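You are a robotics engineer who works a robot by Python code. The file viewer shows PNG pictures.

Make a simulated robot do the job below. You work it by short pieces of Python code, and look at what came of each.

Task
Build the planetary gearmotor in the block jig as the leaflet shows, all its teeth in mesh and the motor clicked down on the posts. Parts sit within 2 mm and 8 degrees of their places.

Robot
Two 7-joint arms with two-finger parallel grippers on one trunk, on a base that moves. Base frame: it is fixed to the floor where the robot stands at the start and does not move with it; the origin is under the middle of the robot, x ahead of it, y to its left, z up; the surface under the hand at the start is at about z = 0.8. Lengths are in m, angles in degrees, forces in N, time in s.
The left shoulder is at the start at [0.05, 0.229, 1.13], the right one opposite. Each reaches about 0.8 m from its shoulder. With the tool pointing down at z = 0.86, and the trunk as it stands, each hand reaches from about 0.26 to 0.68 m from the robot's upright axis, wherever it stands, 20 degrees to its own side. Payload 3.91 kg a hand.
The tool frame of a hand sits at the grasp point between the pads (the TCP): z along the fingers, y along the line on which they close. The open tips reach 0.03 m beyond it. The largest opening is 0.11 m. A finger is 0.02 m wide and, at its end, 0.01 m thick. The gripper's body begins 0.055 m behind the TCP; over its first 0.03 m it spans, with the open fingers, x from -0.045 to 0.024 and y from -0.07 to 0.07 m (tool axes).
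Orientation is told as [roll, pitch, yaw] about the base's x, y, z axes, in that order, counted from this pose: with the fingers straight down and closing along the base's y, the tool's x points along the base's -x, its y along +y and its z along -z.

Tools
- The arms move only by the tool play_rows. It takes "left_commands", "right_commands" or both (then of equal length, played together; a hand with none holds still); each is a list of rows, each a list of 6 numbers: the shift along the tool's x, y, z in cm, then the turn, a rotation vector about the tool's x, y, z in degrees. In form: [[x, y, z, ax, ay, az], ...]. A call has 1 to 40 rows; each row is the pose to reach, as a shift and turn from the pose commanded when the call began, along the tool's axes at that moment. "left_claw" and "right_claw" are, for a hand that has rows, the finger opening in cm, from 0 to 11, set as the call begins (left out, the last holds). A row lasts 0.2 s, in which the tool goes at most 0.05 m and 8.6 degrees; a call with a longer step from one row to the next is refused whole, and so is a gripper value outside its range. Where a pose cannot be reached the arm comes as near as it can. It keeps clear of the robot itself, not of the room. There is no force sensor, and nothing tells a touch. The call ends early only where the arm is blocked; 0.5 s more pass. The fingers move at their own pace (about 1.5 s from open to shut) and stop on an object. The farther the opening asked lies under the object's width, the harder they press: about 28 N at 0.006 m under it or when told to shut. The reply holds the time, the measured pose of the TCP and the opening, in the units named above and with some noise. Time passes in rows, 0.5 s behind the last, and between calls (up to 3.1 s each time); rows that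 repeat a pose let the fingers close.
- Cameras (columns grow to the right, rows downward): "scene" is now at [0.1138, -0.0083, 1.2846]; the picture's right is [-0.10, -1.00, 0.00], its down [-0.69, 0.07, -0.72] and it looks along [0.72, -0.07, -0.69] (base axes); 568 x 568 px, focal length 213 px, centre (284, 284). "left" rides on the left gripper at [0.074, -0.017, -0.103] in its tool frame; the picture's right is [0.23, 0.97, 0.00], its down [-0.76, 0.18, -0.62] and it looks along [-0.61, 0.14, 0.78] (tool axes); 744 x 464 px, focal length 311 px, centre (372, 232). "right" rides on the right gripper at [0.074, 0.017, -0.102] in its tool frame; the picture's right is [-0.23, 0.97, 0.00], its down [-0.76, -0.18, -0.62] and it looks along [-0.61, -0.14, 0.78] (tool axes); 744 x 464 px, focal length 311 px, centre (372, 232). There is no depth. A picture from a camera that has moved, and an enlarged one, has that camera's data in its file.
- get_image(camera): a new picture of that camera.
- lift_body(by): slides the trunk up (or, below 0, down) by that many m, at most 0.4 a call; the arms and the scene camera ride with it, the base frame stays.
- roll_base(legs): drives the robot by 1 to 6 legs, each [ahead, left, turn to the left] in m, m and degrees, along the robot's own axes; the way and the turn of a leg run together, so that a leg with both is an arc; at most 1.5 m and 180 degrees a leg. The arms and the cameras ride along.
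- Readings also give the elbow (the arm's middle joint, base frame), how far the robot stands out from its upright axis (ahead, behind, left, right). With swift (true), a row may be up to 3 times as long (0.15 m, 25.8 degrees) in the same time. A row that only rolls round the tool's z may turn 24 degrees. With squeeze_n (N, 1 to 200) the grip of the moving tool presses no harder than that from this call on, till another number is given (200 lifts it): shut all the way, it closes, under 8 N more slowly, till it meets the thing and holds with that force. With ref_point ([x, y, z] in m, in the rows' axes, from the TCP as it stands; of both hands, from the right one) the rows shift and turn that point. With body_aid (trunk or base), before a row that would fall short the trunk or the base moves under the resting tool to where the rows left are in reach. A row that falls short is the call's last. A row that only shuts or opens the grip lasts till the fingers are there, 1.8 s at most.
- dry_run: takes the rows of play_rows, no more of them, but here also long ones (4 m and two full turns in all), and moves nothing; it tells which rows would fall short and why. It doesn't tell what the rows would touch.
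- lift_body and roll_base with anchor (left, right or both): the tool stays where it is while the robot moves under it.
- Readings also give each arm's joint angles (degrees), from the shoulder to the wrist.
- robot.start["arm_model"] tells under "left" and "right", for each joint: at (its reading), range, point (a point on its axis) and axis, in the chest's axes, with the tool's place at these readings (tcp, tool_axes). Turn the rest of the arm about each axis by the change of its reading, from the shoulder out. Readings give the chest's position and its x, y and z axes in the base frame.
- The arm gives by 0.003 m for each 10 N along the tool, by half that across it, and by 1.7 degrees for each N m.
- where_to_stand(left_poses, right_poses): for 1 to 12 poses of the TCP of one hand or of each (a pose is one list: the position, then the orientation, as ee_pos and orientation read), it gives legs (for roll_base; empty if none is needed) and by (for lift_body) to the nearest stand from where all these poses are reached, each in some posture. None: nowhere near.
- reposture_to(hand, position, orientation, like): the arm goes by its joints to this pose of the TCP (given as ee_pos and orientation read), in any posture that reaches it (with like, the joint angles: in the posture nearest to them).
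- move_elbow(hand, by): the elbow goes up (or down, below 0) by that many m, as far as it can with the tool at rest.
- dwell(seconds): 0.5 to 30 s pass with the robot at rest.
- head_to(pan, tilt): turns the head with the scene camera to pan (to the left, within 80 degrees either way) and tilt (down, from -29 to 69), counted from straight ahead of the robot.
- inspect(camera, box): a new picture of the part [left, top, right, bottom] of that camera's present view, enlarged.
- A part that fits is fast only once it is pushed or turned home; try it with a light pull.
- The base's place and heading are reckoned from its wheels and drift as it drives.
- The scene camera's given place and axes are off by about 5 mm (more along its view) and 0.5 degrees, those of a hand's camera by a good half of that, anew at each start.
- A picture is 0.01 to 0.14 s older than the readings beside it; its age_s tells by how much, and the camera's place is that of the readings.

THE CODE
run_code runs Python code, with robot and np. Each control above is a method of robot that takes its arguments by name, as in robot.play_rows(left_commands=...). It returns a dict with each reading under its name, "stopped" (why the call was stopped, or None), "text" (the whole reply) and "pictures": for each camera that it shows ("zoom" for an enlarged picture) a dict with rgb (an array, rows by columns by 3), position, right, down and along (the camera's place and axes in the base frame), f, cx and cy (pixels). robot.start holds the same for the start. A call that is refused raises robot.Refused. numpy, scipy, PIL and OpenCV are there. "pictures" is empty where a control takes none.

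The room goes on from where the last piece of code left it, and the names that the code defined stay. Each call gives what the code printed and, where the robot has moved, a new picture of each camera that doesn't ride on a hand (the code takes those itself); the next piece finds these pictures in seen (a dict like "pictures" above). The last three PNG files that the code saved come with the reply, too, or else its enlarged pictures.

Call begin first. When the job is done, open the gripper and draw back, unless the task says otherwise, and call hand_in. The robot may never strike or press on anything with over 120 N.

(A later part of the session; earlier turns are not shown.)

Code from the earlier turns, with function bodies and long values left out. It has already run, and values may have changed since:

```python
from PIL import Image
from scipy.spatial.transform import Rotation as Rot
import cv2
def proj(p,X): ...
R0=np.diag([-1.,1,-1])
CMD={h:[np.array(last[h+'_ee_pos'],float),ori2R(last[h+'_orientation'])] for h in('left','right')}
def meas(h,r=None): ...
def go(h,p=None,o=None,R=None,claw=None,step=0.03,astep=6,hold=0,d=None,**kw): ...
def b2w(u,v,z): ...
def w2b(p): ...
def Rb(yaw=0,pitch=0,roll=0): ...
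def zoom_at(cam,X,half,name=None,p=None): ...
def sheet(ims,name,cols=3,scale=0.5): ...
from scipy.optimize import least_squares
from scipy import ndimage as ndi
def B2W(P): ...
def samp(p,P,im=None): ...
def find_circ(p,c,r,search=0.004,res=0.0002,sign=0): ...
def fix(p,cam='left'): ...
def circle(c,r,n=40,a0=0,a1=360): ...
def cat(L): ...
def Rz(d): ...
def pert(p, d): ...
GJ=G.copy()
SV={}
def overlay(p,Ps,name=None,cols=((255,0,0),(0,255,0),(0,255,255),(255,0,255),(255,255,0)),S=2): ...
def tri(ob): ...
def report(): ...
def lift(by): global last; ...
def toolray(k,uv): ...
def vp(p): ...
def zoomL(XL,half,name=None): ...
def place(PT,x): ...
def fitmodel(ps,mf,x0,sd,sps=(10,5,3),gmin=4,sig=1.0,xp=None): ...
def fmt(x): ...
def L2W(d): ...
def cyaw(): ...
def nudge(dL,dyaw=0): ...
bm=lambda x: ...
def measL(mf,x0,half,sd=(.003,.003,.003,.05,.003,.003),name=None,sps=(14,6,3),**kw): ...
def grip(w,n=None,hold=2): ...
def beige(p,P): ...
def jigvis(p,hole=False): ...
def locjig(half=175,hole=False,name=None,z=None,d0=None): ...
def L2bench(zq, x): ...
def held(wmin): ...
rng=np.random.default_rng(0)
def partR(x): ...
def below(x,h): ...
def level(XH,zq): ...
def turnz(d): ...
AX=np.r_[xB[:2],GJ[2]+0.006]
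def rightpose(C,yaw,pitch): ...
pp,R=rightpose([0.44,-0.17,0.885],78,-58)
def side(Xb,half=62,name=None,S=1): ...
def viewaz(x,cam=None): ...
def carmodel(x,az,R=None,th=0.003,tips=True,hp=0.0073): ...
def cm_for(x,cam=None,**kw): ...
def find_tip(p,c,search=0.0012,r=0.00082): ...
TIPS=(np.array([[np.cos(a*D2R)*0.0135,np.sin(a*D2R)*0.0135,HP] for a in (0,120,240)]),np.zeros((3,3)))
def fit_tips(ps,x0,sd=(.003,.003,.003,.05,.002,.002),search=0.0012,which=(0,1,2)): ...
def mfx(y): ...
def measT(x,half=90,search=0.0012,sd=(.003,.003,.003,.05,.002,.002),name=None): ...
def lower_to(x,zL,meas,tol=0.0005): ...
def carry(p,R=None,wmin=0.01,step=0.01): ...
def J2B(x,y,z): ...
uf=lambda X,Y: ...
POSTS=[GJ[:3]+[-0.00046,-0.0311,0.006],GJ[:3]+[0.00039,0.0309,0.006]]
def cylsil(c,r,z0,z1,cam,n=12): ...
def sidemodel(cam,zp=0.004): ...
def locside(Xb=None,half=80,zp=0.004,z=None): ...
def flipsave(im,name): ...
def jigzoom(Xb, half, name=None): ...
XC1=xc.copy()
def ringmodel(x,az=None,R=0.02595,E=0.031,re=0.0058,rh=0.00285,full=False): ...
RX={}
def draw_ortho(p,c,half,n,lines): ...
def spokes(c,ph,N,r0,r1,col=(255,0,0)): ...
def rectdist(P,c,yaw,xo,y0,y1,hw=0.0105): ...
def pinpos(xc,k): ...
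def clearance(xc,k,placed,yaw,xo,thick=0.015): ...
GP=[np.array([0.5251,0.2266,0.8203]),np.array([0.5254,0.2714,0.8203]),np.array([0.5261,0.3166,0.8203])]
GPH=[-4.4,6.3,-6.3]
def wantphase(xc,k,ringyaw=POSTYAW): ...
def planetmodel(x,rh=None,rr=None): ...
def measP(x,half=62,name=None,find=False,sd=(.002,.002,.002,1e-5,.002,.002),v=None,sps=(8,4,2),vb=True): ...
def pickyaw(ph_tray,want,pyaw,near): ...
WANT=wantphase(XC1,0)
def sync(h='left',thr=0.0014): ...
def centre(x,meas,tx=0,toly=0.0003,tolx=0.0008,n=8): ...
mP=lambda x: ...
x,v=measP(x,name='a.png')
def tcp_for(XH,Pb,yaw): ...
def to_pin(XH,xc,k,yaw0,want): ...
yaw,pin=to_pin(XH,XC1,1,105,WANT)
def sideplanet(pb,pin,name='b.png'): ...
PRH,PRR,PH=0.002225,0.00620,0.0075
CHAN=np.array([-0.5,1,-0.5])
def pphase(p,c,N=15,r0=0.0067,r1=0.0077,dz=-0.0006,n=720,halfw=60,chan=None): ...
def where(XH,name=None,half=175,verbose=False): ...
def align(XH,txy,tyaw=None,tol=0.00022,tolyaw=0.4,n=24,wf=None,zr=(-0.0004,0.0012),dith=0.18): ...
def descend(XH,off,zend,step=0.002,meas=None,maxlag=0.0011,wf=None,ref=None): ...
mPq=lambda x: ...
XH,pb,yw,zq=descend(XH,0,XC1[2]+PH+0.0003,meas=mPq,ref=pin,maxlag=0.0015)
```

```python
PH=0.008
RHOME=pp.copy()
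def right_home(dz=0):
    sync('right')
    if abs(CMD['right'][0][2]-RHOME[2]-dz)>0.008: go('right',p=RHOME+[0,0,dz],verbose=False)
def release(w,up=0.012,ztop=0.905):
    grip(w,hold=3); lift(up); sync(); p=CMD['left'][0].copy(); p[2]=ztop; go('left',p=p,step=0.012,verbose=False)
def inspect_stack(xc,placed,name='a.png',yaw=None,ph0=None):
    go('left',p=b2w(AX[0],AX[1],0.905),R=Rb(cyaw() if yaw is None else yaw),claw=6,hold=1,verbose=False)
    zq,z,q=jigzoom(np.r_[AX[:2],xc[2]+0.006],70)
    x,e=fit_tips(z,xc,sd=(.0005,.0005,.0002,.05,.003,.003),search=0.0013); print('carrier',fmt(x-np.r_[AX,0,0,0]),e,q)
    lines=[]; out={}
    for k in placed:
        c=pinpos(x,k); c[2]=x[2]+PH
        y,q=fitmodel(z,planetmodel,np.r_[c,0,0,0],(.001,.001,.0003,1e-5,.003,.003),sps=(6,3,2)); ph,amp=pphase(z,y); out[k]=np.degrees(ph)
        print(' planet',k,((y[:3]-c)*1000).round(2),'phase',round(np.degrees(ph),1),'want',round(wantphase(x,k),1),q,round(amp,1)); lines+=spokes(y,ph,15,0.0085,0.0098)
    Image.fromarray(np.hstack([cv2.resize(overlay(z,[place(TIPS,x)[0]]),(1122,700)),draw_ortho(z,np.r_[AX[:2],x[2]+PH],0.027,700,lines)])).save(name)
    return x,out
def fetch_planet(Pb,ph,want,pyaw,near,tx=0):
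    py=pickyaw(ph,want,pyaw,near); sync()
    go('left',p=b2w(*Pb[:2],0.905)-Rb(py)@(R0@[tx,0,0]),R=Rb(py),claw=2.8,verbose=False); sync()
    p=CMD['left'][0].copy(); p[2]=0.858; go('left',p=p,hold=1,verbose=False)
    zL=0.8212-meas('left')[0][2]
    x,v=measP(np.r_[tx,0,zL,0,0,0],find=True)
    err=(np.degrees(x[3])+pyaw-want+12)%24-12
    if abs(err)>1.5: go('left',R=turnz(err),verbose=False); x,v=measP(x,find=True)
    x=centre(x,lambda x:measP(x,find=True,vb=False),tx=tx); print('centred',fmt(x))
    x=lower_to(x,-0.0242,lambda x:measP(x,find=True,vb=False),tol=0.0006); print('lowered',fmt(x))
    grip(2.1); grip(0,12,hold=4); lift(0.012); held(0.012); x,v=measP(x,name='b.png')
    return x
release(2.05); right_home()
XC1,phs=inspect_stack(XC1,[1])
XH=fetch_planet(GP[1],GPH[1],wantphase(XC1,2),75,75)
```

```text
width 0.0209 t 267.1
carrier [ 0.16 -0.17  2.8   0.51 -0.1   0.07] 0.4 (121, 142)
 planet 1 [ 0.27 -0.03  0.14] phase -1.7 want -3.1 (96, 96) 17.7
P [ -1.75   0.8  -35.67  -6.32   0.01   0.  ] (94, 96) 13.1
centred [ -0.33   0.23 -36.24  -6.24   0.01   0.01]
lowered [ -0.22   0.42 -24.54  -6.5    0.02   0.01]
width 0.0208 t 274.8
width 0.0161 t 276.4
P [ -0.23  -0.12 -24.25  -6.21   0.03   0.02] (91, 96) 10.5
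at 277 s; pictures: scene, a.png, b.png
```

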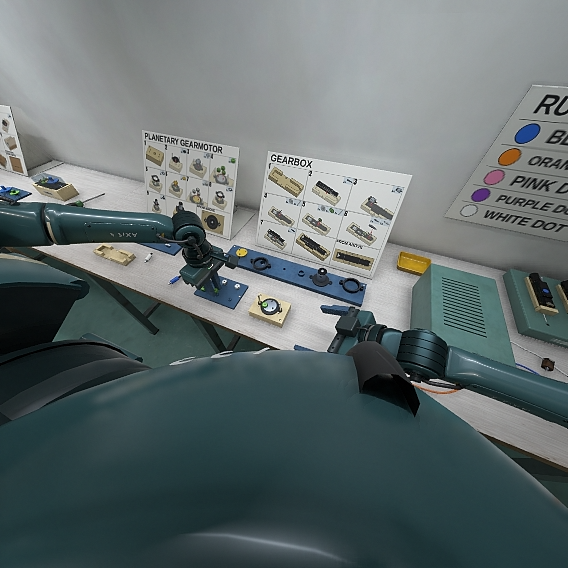

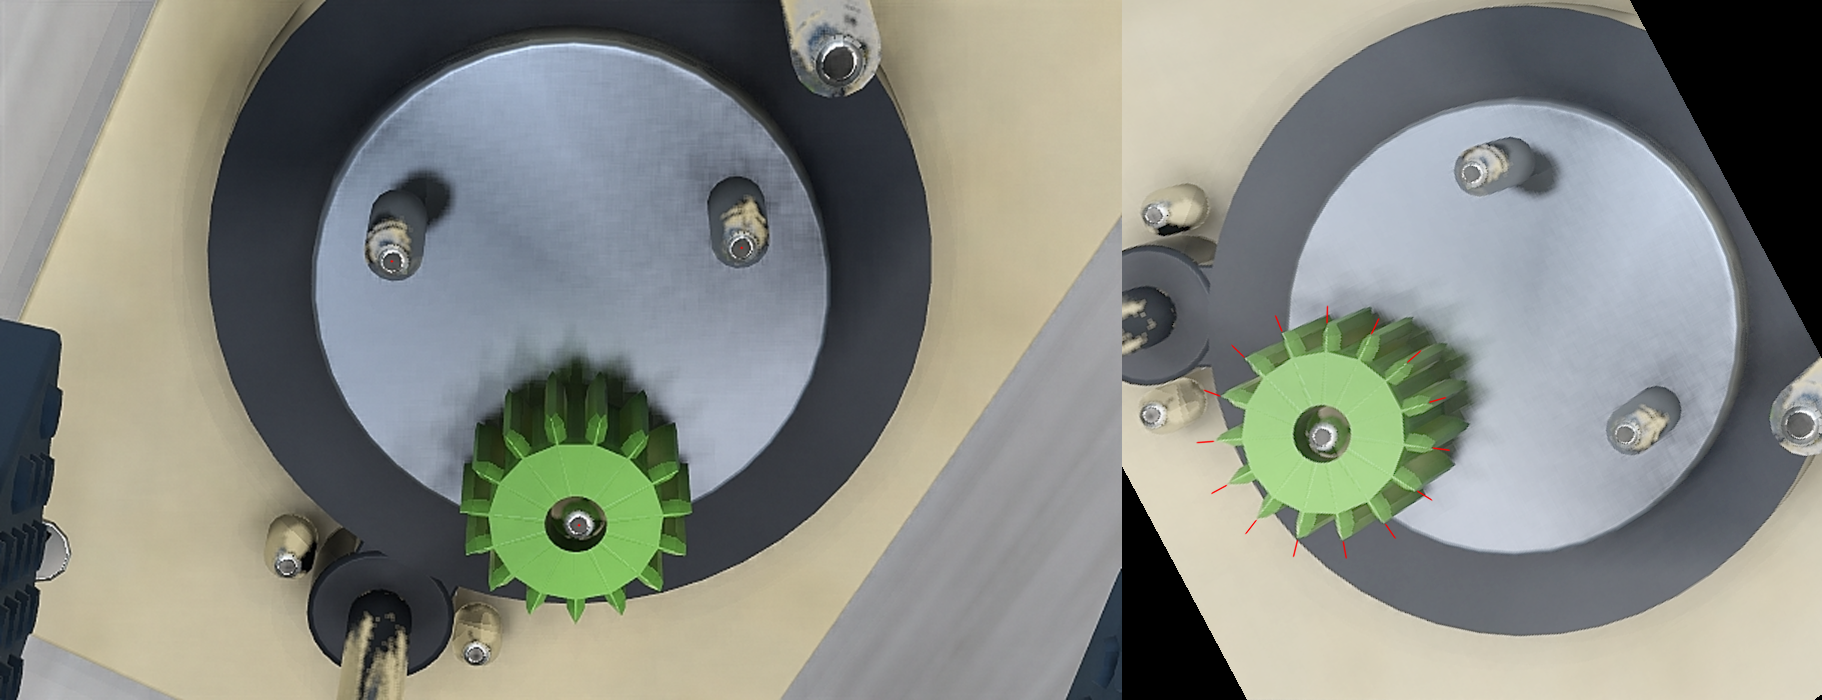

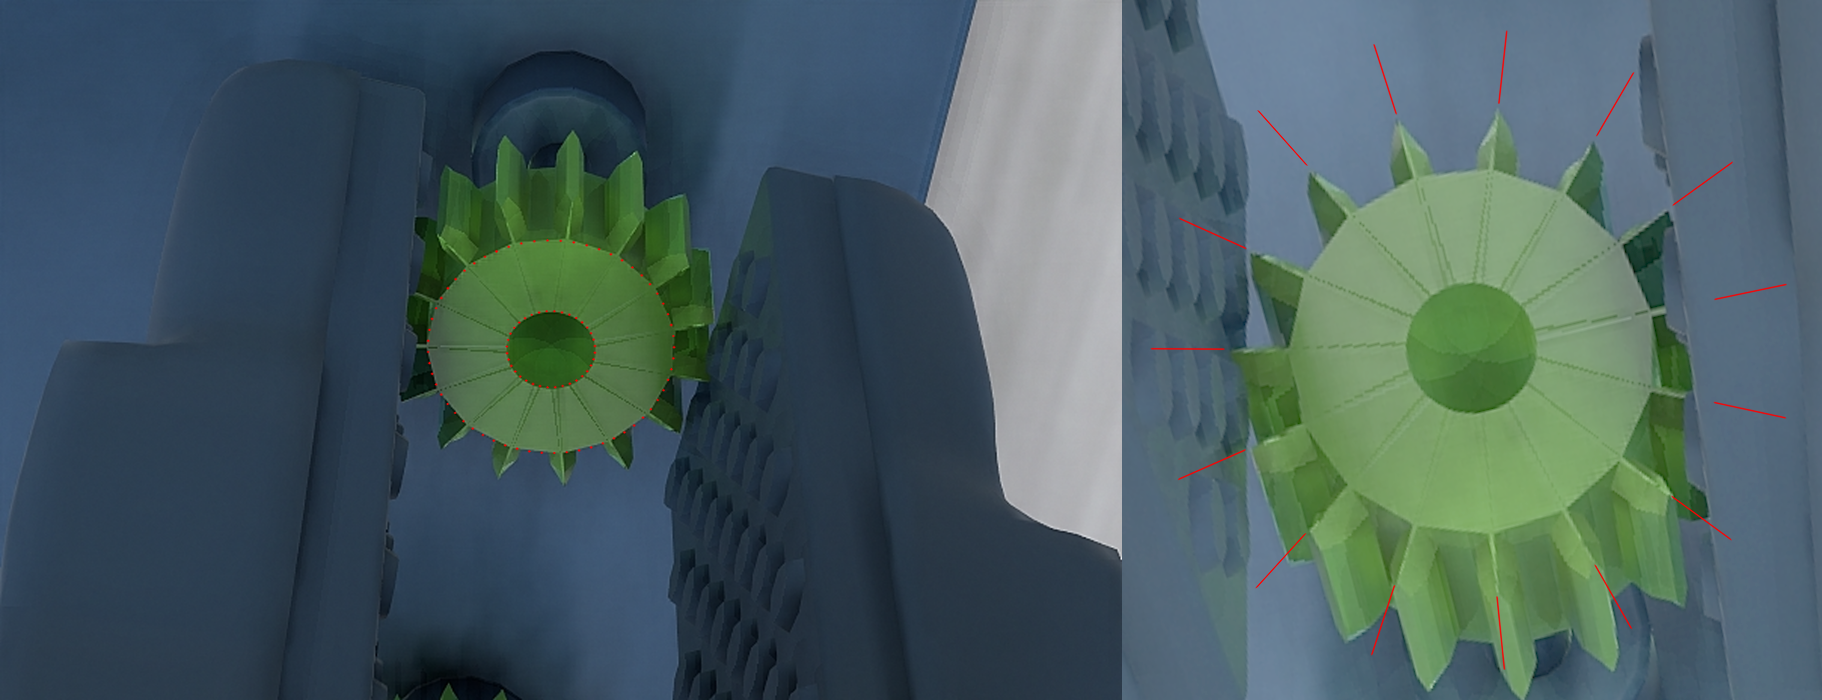

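```python
def set_planet(XH,xc,k,yaw0,placed):
    want=wantphase(xc,k); yaw,pin=to_pin(XH,xc,k,yaw0,want)
    XH,v=measP(XH); print('clearance mm',round(clearance(xc,k,placed,yaw,-XH[0])*1000,1))
    pb,yw,zq=where(XH); dz=pin[2]+PH+0.0022-pb[2]
    if abs(dz)>0.001: lift(dz)
    pb,yw,zq=align(XH,pin)
    XH,pb,yw,zq=descend(XH,0,xc[2]+PH+0.0001,meas=mPq,ref=pin,maxlag=0.0015,step=0.0025)
    side(pin,62,'b.png'); measP(XH,name='a.png')
    return XH,pb
XH,pb=set_planet(XH,XC1,2,75,[1])
```

```text
place yaw 75.1
P [ -0.3   -0.13 -24.13  -2.44   0.03   0.03] (78, 96) 2.4
clearance mm 3.4
align [np.float64(2.24), np.float64(1.17), np.float64(0.26), np.float64(0.27), np.float64(0.24), np.float64(0.21)] left [-0.21  0.01] yaw 72.61 z 20.97
  down [-0.35  0.25 18.59] 69.5 in hand [ -0.21  -0.12 -24.3   -5.48   0.03   0.05]
  down [-0.39  0.26 16.1 ] 69.0 in hand [ -0.3   -0.14 -24.14  -5.95   0.02   0.06]
  down [-0.41  0.26 14.05] 68.8 in hand [ -0.34  -0.14 -24.08  -6.21   0.03   0.07]
  down [-0.31  0.4  11.18] 68.9 in hand [ -0.27  -0.13 -24.07  -6.12   0.04   0.08]
P [ -0.28  -0.13 -24.06  -6.14   0.05   0.09] (82, 96) 9.4
at 288 s; pictures: scene, b.png, a.png
```

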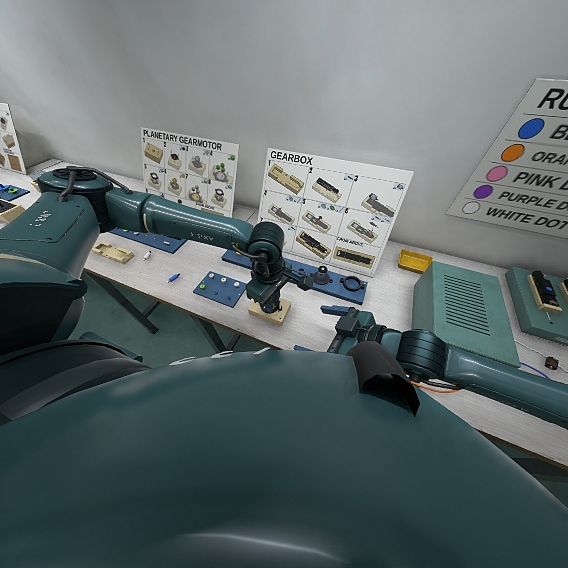

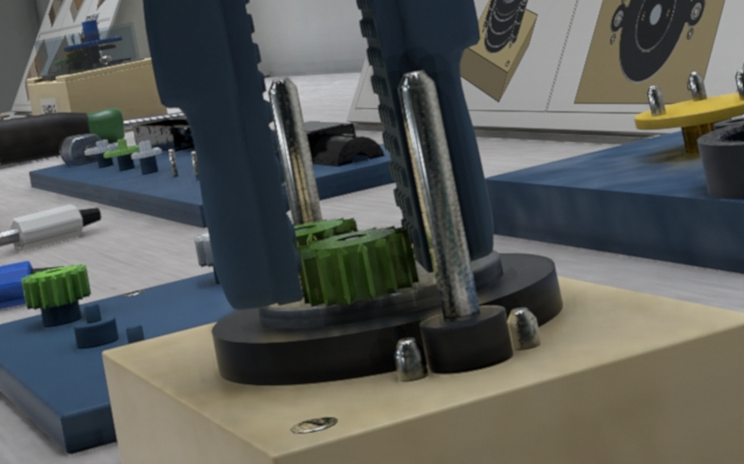

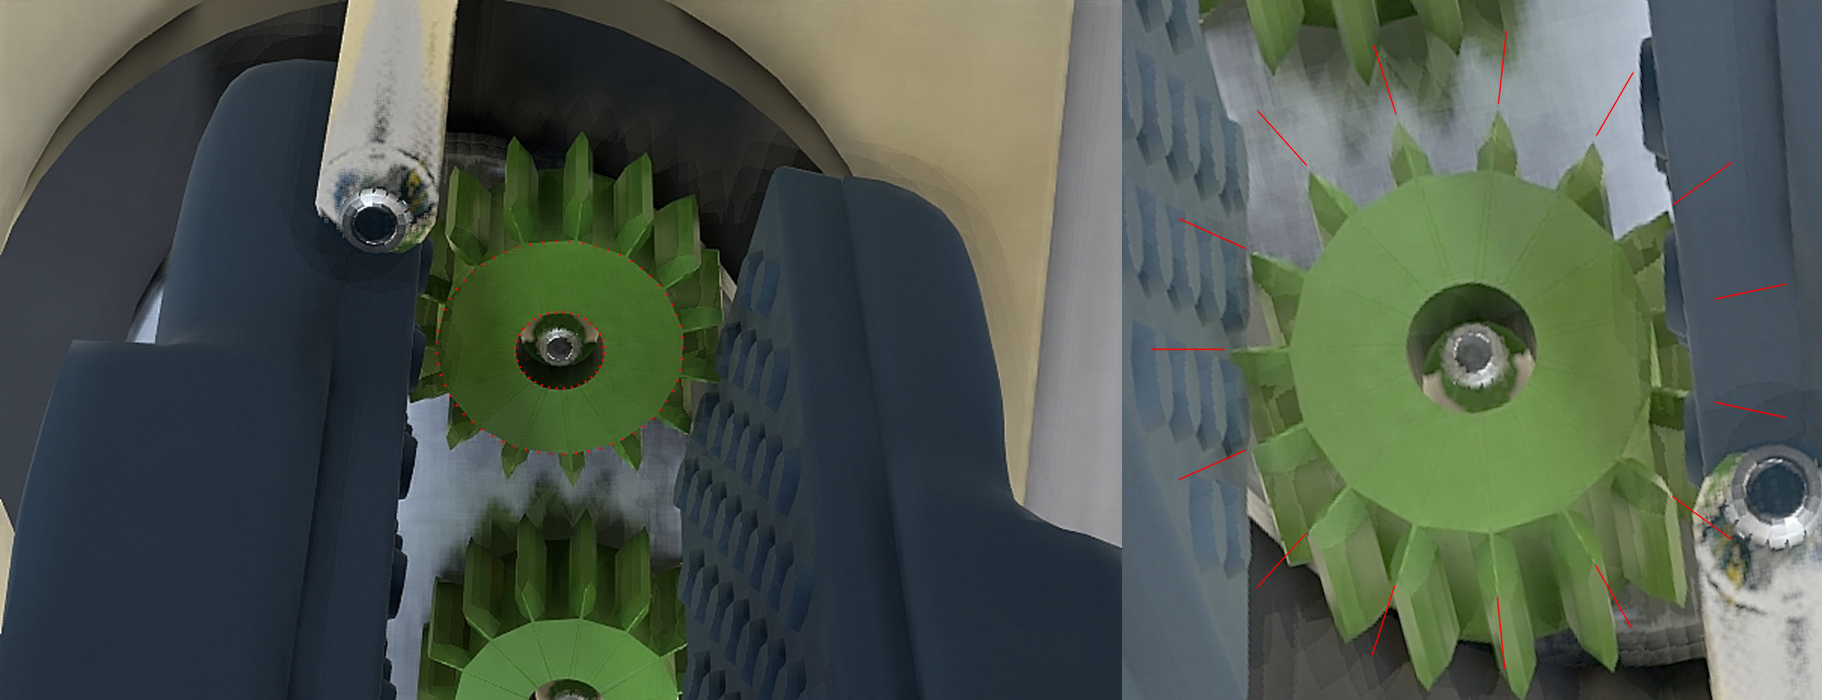

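```python
release(2.05); right_home()
XC1,phs=inspect_stack(XC1,[1,2])
XH=fetch_planet(GP[2],GPH[2],wantphase(XC1,0),0,0,tx=-0.003)
```

```text
width 0.0209 t 288.9
carrier [-0.12  0.17  2.64 -0.19 -0.09  0.11] 1.0 (138, 179)
 planet 1 [ 0.33 -0.04  0.21] phase -2.9 want -1.9 (95, 96) 16.0
 planet 2 [0.11 0.12 0.24] phase -2.8 want -1.9 (92, 96) 17.2
P [ -3.24  -2.76 -36.59  -2.13   0.     0.01] (79, 96) 11.8
centred [ -3.21   0.23 -36.89  -2.27   0.     0.02]
lowered [ -3.47   0.53 -24.31  -2.37   0.     0.09]
width 0.0209 t 299.4
width 0.016 t 301.0
P [ -3.52  -0.1  -24.28  -2.28   0.01   0.11] (72, 96) 8.9
at 302 s; pictures: scene, a.png, b.png
```

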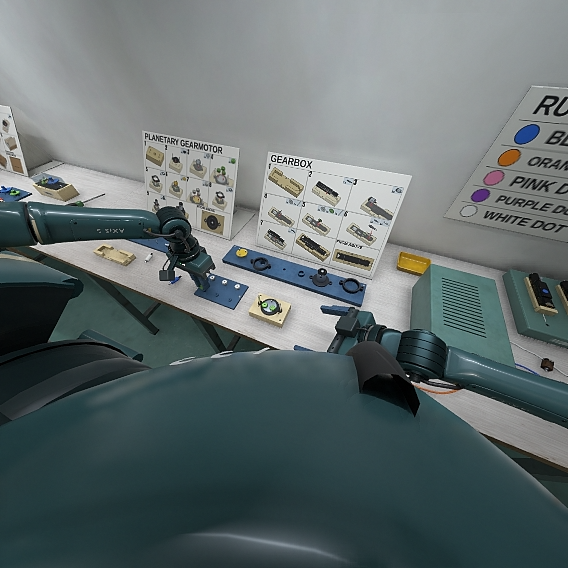

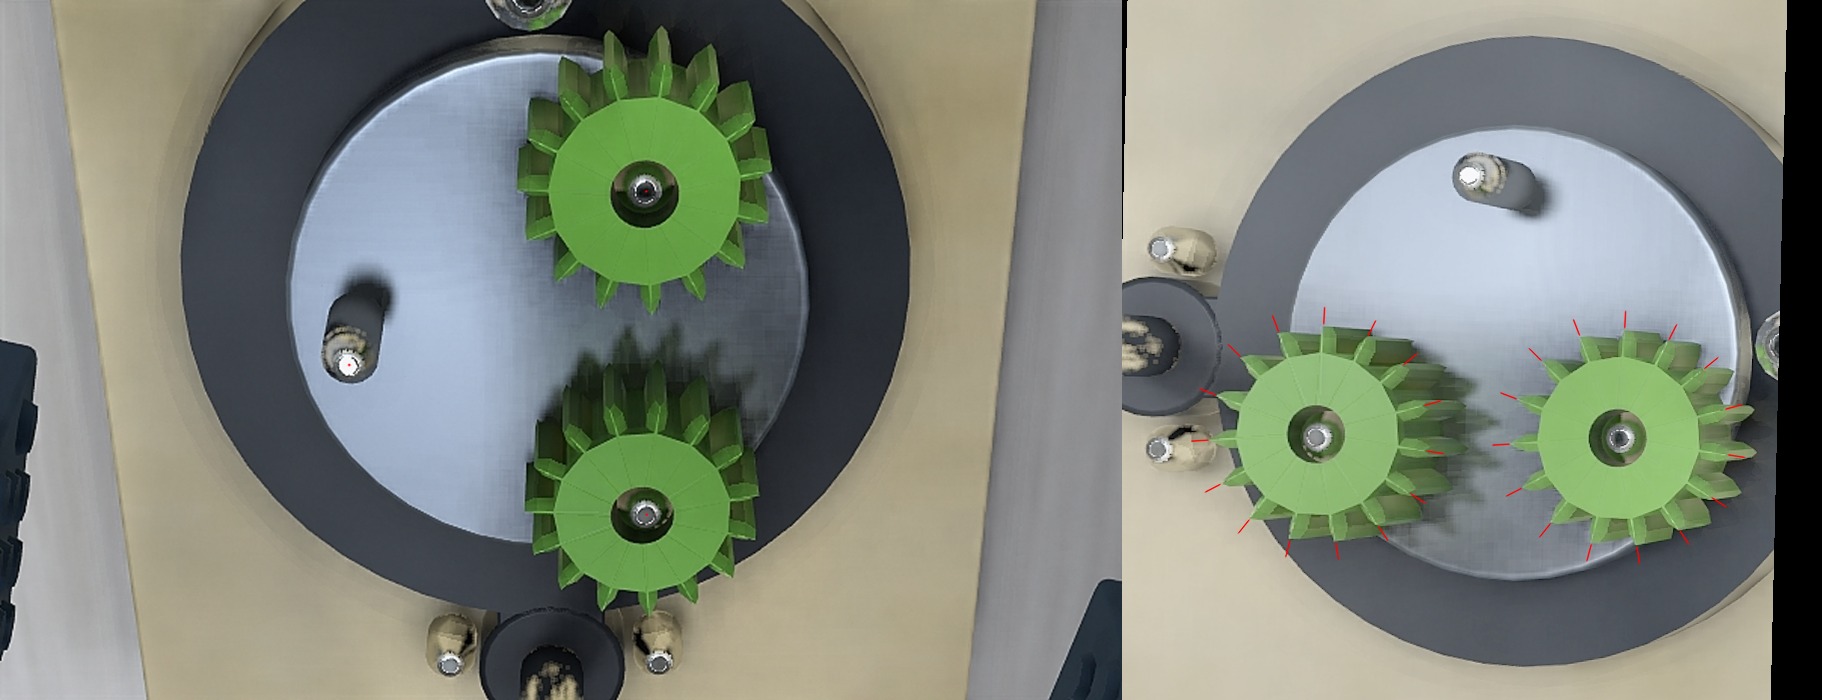

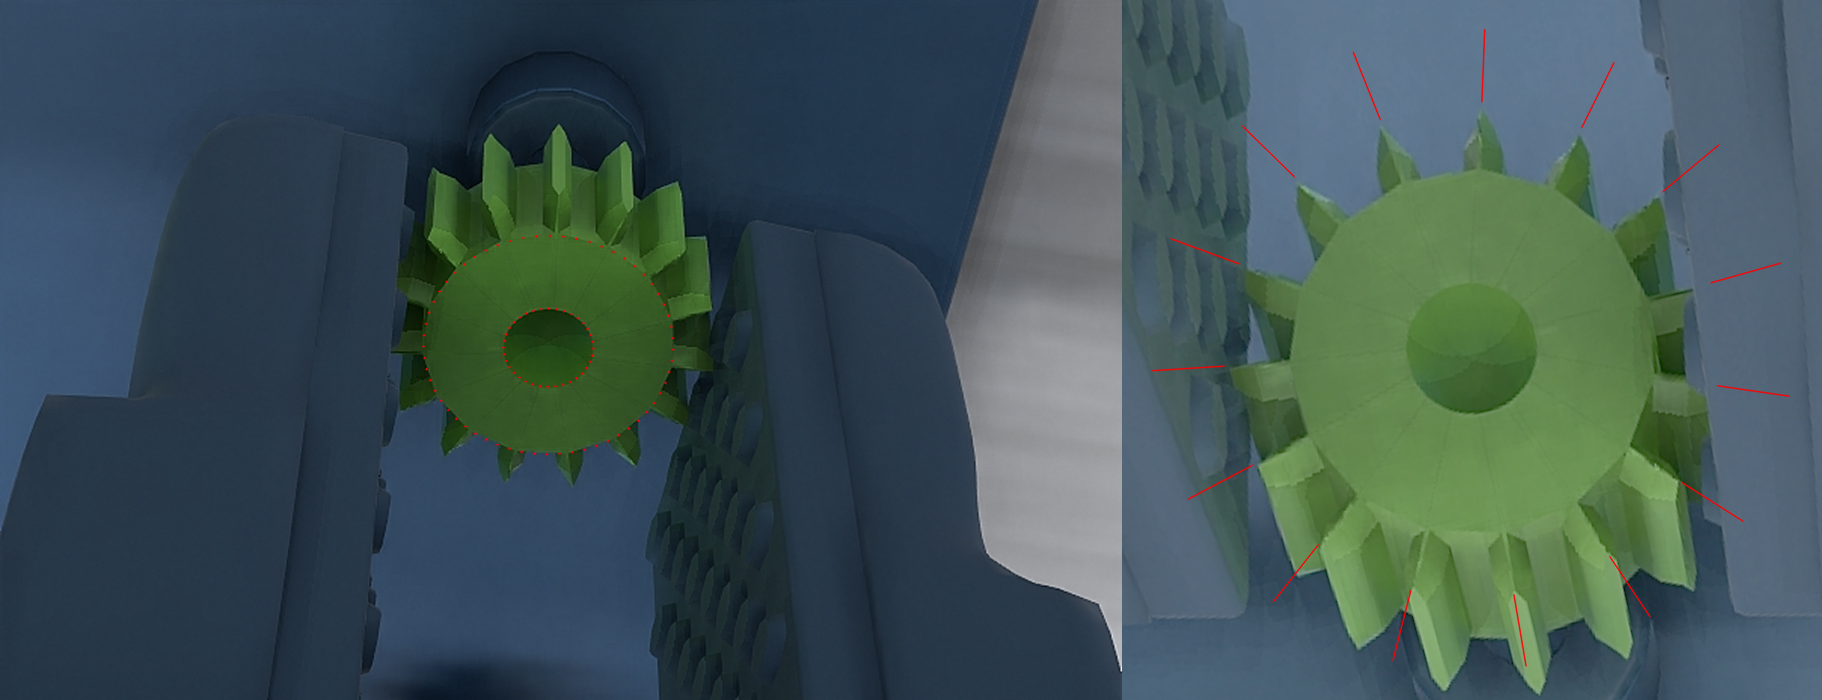

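```python
XC1[2]=AX[2]+0.00295; XC1[1]-=0.00013; XC1[4:]=0
XH,pb=set_planet(XH,XC1,0,0,[1,2])
```

```text
place yaw 0.4
P [ -3.46  -0.08 -24.41  -2.14   0.01   0.13] (61, 96) 8.3
clearance mm 4.6
align [np.float64(2.94), np.float64(0.19)] left [0.02 0.19] yaw -1.91 z 22.01
  down [-0.09  0.05 19.63] -2.2 in hand [ -3.44  -0.08 -24.42  -2.38   0.01   0.15]
  down [-0.03 -0.01 17.31] -2.1 in hand [ -3.5   -0.1  -24.34  -2.4    0.02   0.16]
  down [-0.03  0.1  14.29] -2.0 in hand [ -3.56  -0.12 -24.24  -2.27   0.02   0.17]
  down [-0.11  0.09 12.34] -1.9 in hand [ -3.64  -0.13 -24.08  -2.26   0.02   0.18]
  down [-0.02 -0.13 11.29] -1.9 in hand [ -3.7   -0.15 -23.97  -2.09   0.02   0.18]
P [ -3.73  -0.15 -23.91  -2.08   0.02   0.19] (80, 96) 6.4
at 313 s; pictures: scene, b.png, a.png
```

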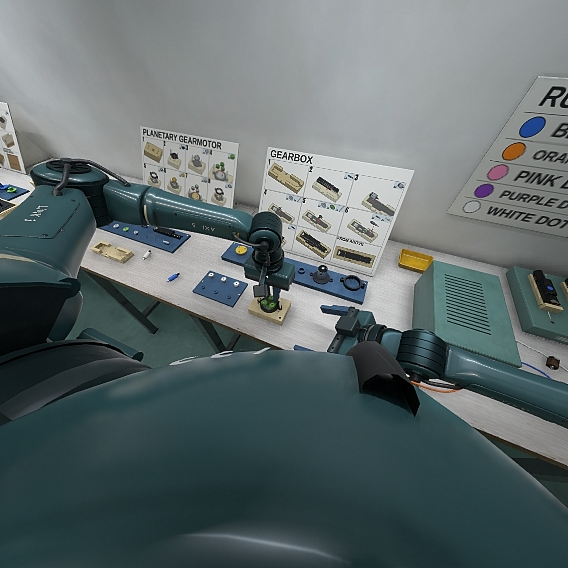

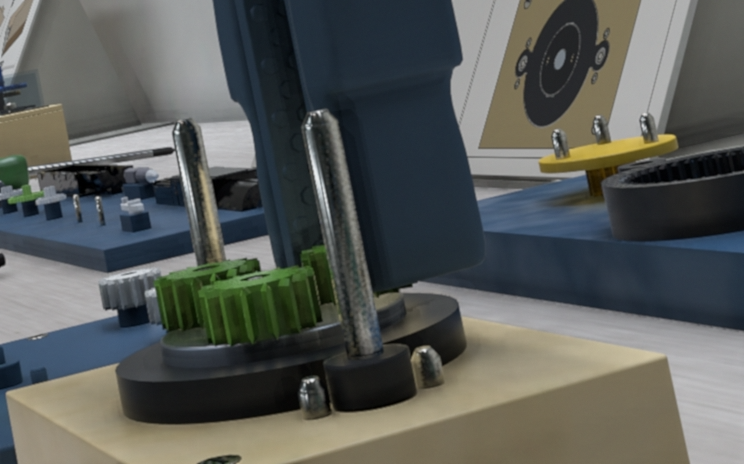

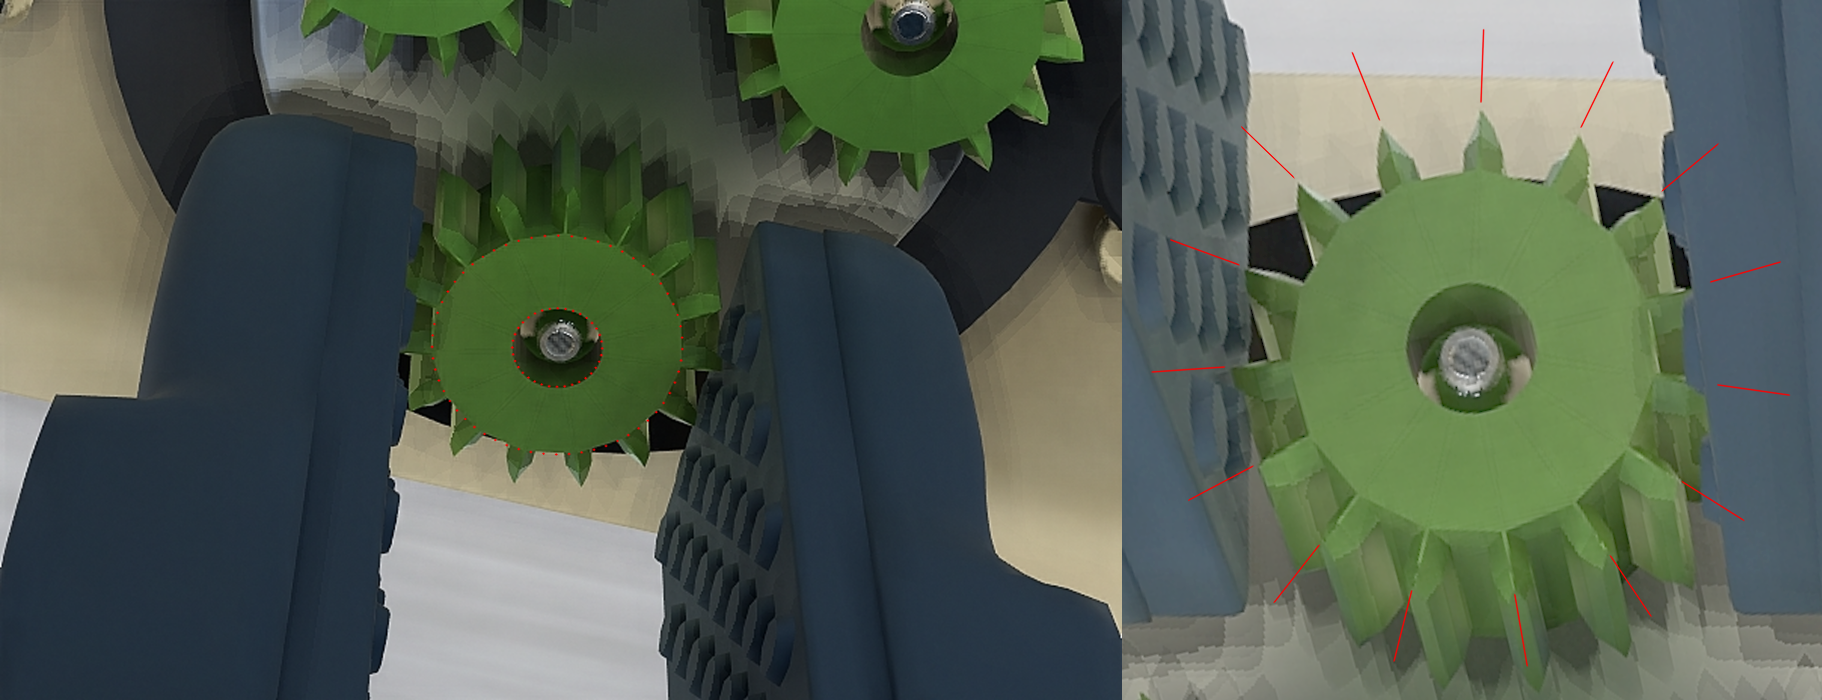

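```python
release(2.05); right_home()
XC1,phs=inspect_stack(XC1,[0,1,2])
def posttips(yaws=(0,90)):
    ob=[[],[]]
    for y_ in yaws:
        go('left',p=b2w(AX[0],AX[1],0.915),R=Rb(y_),claw=7,hold=1,verbose=False)
        zq,d,q=locjig(165)
        for k in range(2):
            c=POSTS[k]+[0,0,0.03285]; z=pert(fix(zoom_at('left',B2W(c),62)),d)
            t=find_tip(z,c,0.0012,0.00105); ob[k].append((z,proj(z,B2W(t))))
    out=[tri(o) for o in ob]
    for o in out: print('post',((o[0]-AX)*1000).round(2),o[1])
    return np.array([o[0] for o in out])
PT=posttips(); PC=PT.mean(0); POSTYAW=np.degrees(np.arctan2(*(PT[1]-PT[0])[1::-1])); print((PC-AX)*1000,POSTYAW,np.linalg.norm(PT[1]-PT[0]))
sr1=side(RX['ring1'][:3]-[0,0,0.005],62); sr2=side(RX['ring2'][:3]-[0,0,0.005],100)
sheet([sr1['rgb'][::-1,::-1],sr2['rgb'][::-1,::-1]],'b.png',cols=2,scale=1)
```

```text
width 0.0209 t 313.8
carrier [-0.15  0.11  2.89 -0.31 -0.02 -0.03] 0.4 (147, 164)
 planet 0 [ 0.14 -0.1   0.14] phase -1.8 want -1.6 (95, 96) 17.1
 planet 1 [ 0.37 -0.08  0.13] phase -2.8 want -1.6 (85, 96) 13.0
 planet 2 [0.19 0.1  0.11] phase -2.8 want -1.6 (82, 96) 11.8
post [ -0.23 -30.84  33.18] [array([-0.7, -0.6]), array([-0.7,  0.7])]
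post [ 0.48 31.08 33.27] [array([-0.2, -0.2]), array([-0.1,  0.2])]
[ 0.12459394  0.11742974 33.22474352] 89.34267352826431 0.061920892153440335
at 320 s; pictures: scene, a.png, b.png
```

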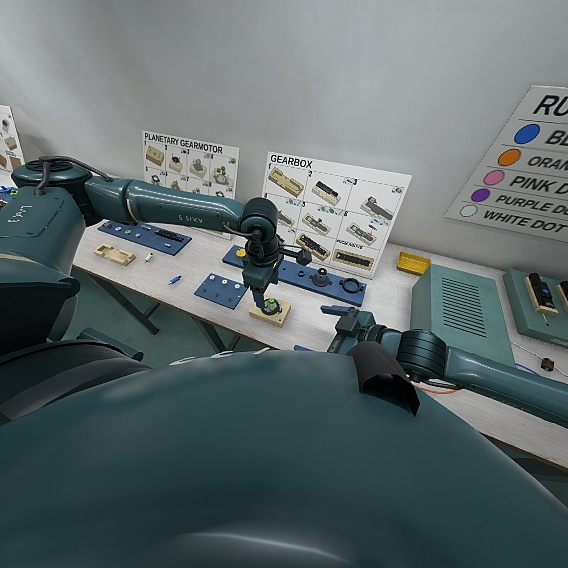

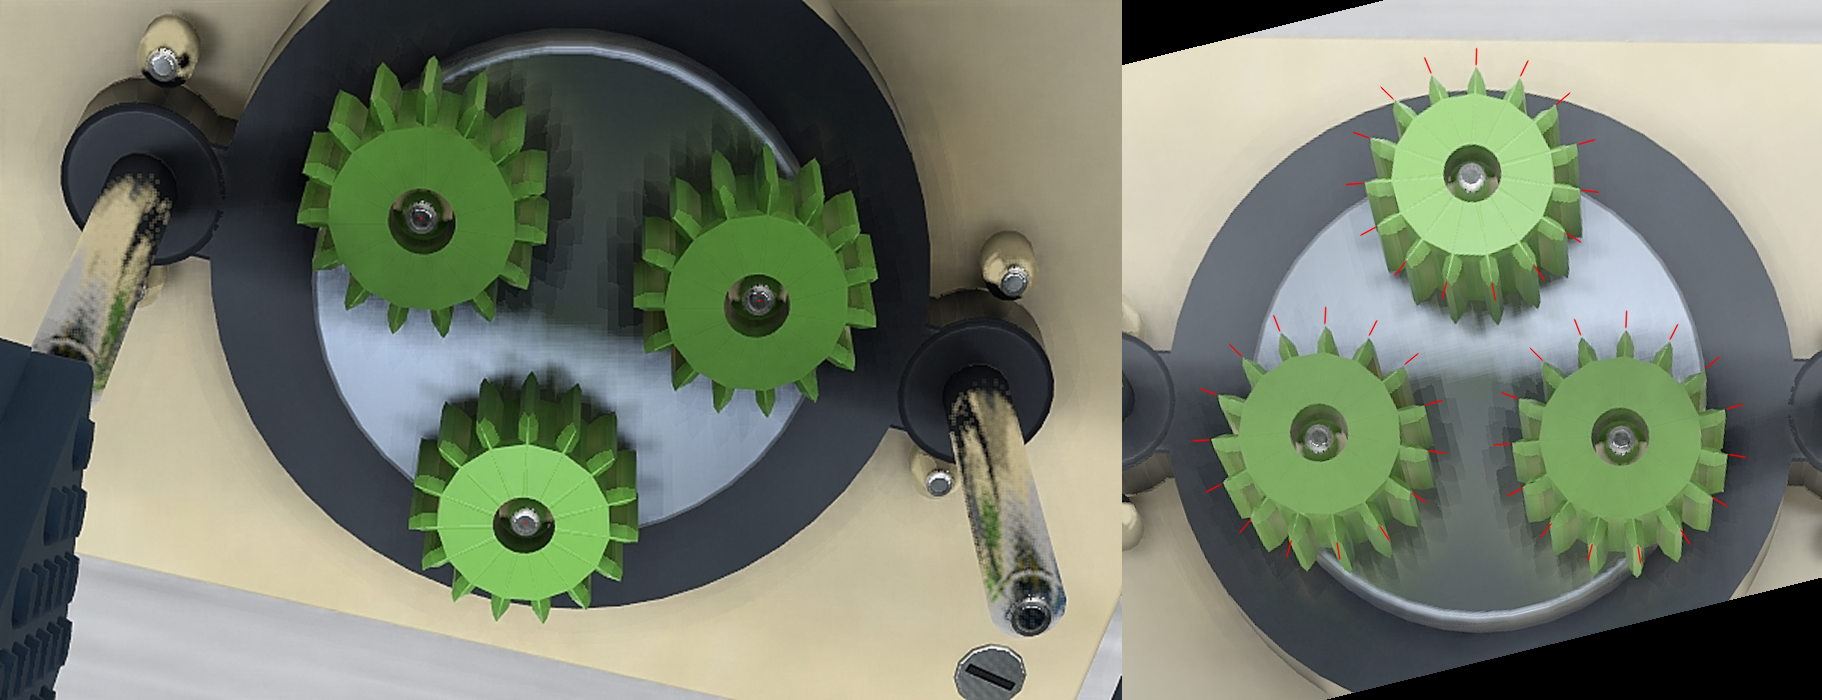

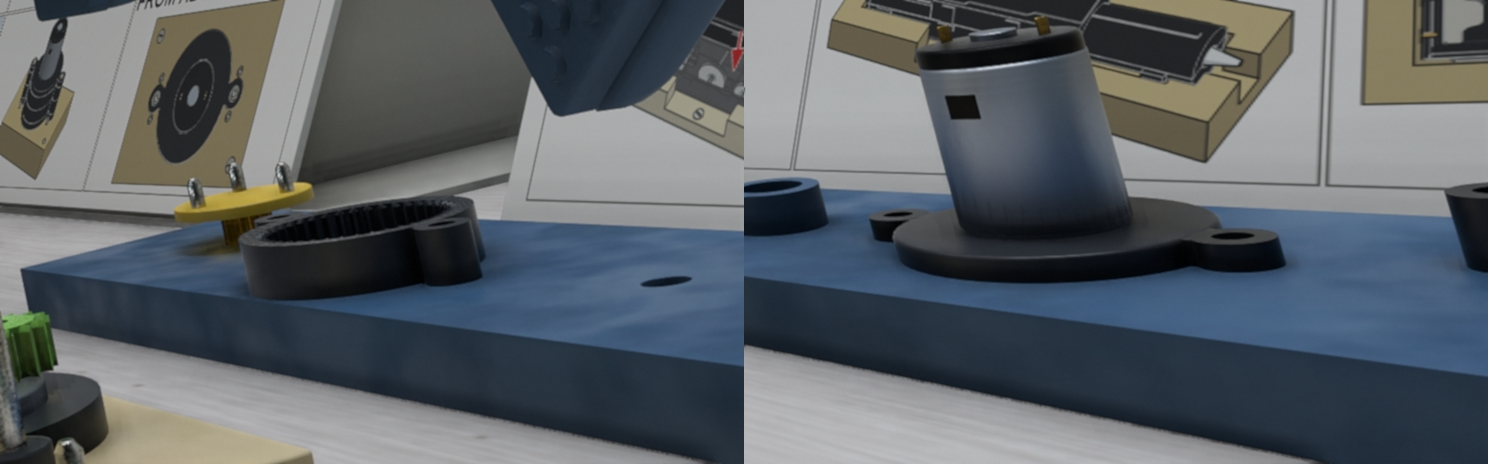

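```python
for n in RX:
    z=SV[n][0][1]; x=RX[n]; az=viewaz(x,z)
    y,q=fitmodel(z,lambda y:place(cat([circle((0,0,-y[0]),0.026,30,az+140,az+220)]),x[:6]),[0.011],[0.003],sps=(6,3),gmin=2); print(n,y*1000,q)
rm=lambda x:ringmodel(x,None,0.026,0.031,0.00578,0.00286)
def ringfit(x):
    az=viewaz(x)
    # far arcs of the top rim, both ear bores, ear rims
    def mf(y):
        L=[circle((0.031,0,0),0.00286,24),circle((-0.031,0,0),0.00286,24),circle((0.031,0,0),0.00578,16,-110,110),circle((-0.031,0,0),0.00578,16,70,290),circle((0,0,0),0.026,40,18,162),circle((0,0,0),0.026,40,198,342)]
        return place(cat(L),y)
    return mf
def measR(x,find=False,name=None,vb=True,sd=(.003,.003,.003,.03,.01,.01),half=150):
    v=vp(zoomL(np.array(x[:3])+[-0.004,0,0],half)); x=np.array(x,float)
    if find:
        E=w2b(place((np.array([[0.031,0,0],[-0.031,0,0]]),np.zeros((2,3))),x)[0]); U=[proj(v,B2W(find_circ(v,e,0.00286,0.004,0.00015,sign=1))) for e in E]
        x0=x.copy(); x=least_squares(lambda y:np.r_[(proj(v,place((np.array([[0.031,0,0],[-0.031,0,0]]),np.zeros((2,3))),y)[0])-U).ravel(),(y-x0)/[.005,.005,.003,.1,.001,.001]],x0,x_scale=1e-3).x
    x,q=fitmodel(v,rm,x,sd,sps=(4,3,2),gmin=1.5)
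    if vb: print('R',fmt(x),q)
    if name: overlay(v,[rm(x)[0]],name)
    return x,v
r1=RX['ring1']; sync()
go('left',p=b2w(r1[0],r1[1],0.91),R=Rb(np.degrees(r1[3])),claw=6.6,verbose=False); sync()
go('left',p=b2w(r1[0],r1[1],0.868),hold=1)
x,v=measR(np.r_[0,0,0.828-meas('left')[0][2],0,0,0],find=True,name='a.png')
```

```text
ring1 [11.92012548] (23, 30)
ring2 [11.91440673] (30, 30)
left t 322.9 pos [0.7106 0.0243 0.868 ] ori [0.0, 0.1, 76.7] w 0.0659 err mm [ 1.8 -0.5  0. ] deg [-0.1   0.02  0.16]
R [ -1.87   3.12 -39.71  -0.24  -0.     0.08] (155, 160)
at 323 s; pictures: scene, a.png
```

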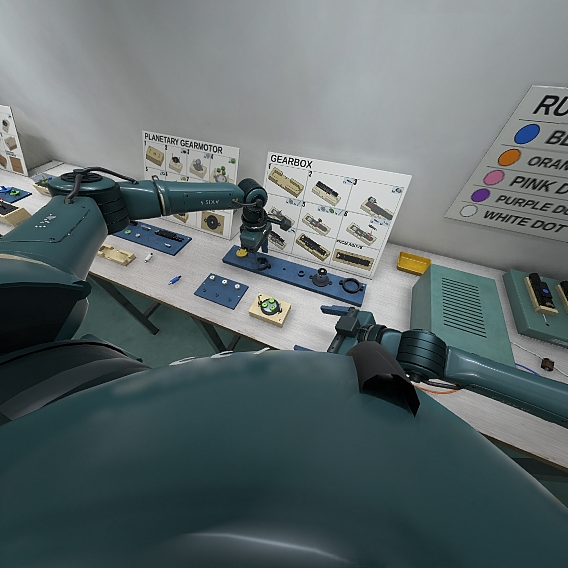

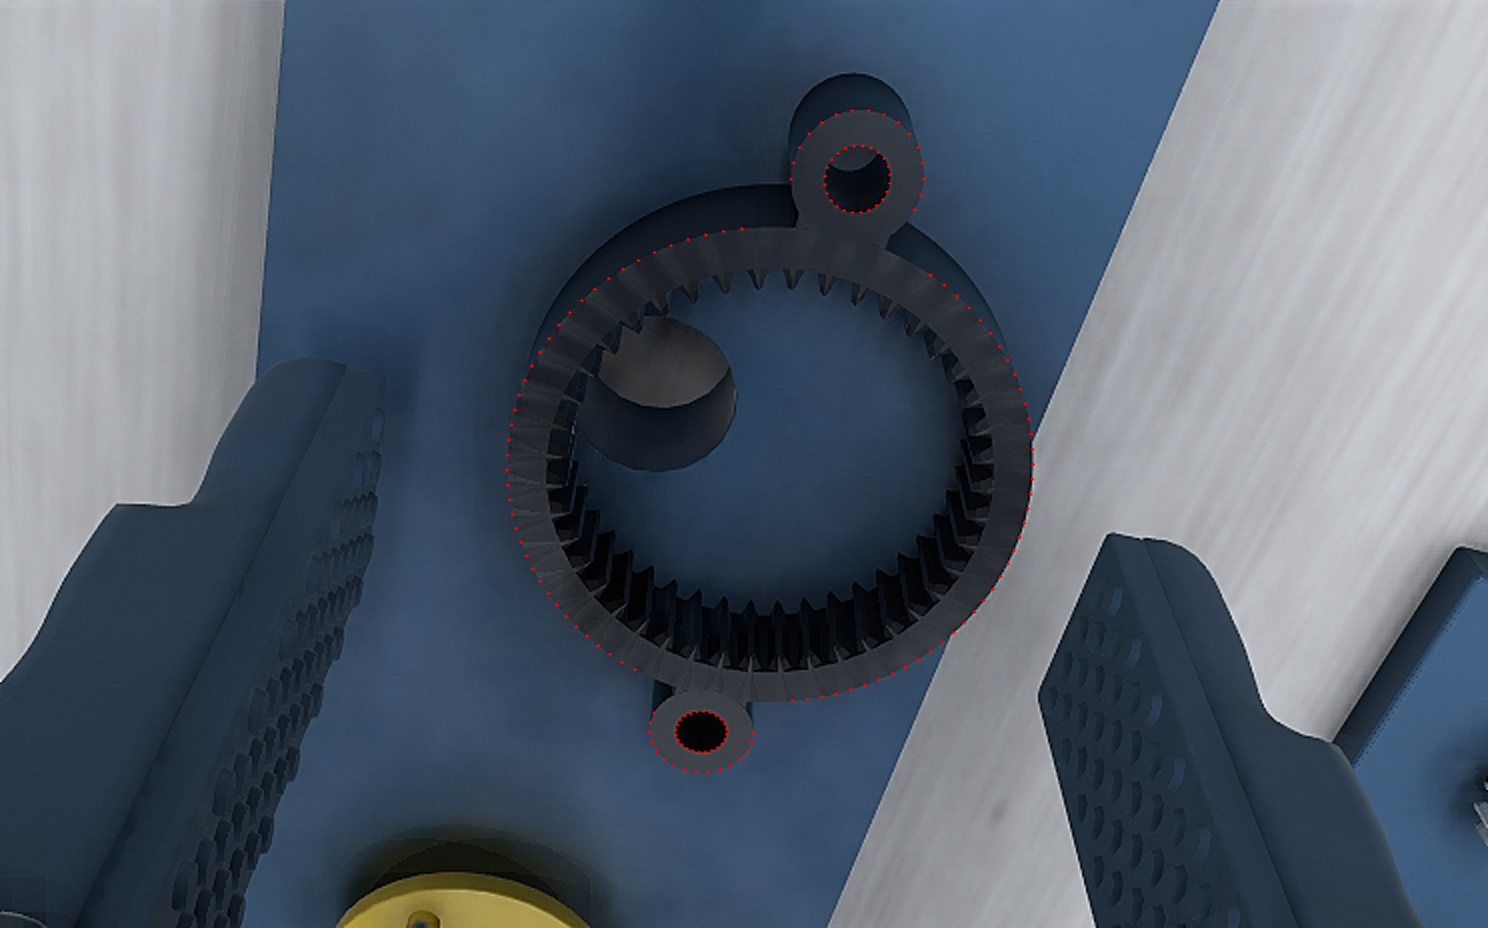

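```python
mR=lambda x:measR(x,find=True,vb=False)
x=centre(x,mR,toly=0.0004); x=lower_to(x,-0.0208,mR,tol=0.0007); print(fmt(x))
grip(5.7); grip(0,15,hold=4); x,v=measR(x); lift(0.008); held(0.045); x,v=measR(x)
def ring_over(XH,zb):
    yaw=POSTYAW-np.degrees(XH[3]); sync()
    p=CMD['left'][0].copy(); p[2]=0.906; carry(p,wmin=0.045)
    t=tcp_for(XH,np.r_[PC[:2],zb],yaw); carry(np.r_[t[:2],0.906],Rb(yaw),step=0.012,wmin=0.045); sync(); carry(t,wmin=0.045)
RH=0.012
ring_over(x,PC[2]+RH+0.003); right_home()
XH,v=measR(x,name='a.png'); pb,yw,zq=where(below(XH,RH),verbose=True); print((pb-PC)*1000,yw-POSTYAW)
side(AX+[0,0,0.02],80,'b.png');
```

```text
[  0.25  -0.51 -20.86  -0.21   0.04   0.09]
width 0.0568 t 327.3
width 0.051 t 328.7
R [  0.17  -0.01 -20.93  -0.22   0.03   0.1 ] (149, 160)
R [  0.19   0.   -20.98  -0.25   0.01   0.06] (145, 160)
R [  0.16  -0.   -20.92  -0.21   0.07   0.16] (144, 160)
part-jig mm [ 0.32  0.81 43.1 ] yaw 89.38 tilt [0.23 0.21] (87, 116)
[0.23342077 0.81343638 3.8764119 ] 0.0407422416927119
at 336 s; pictures: scene, a.png, b.png
```

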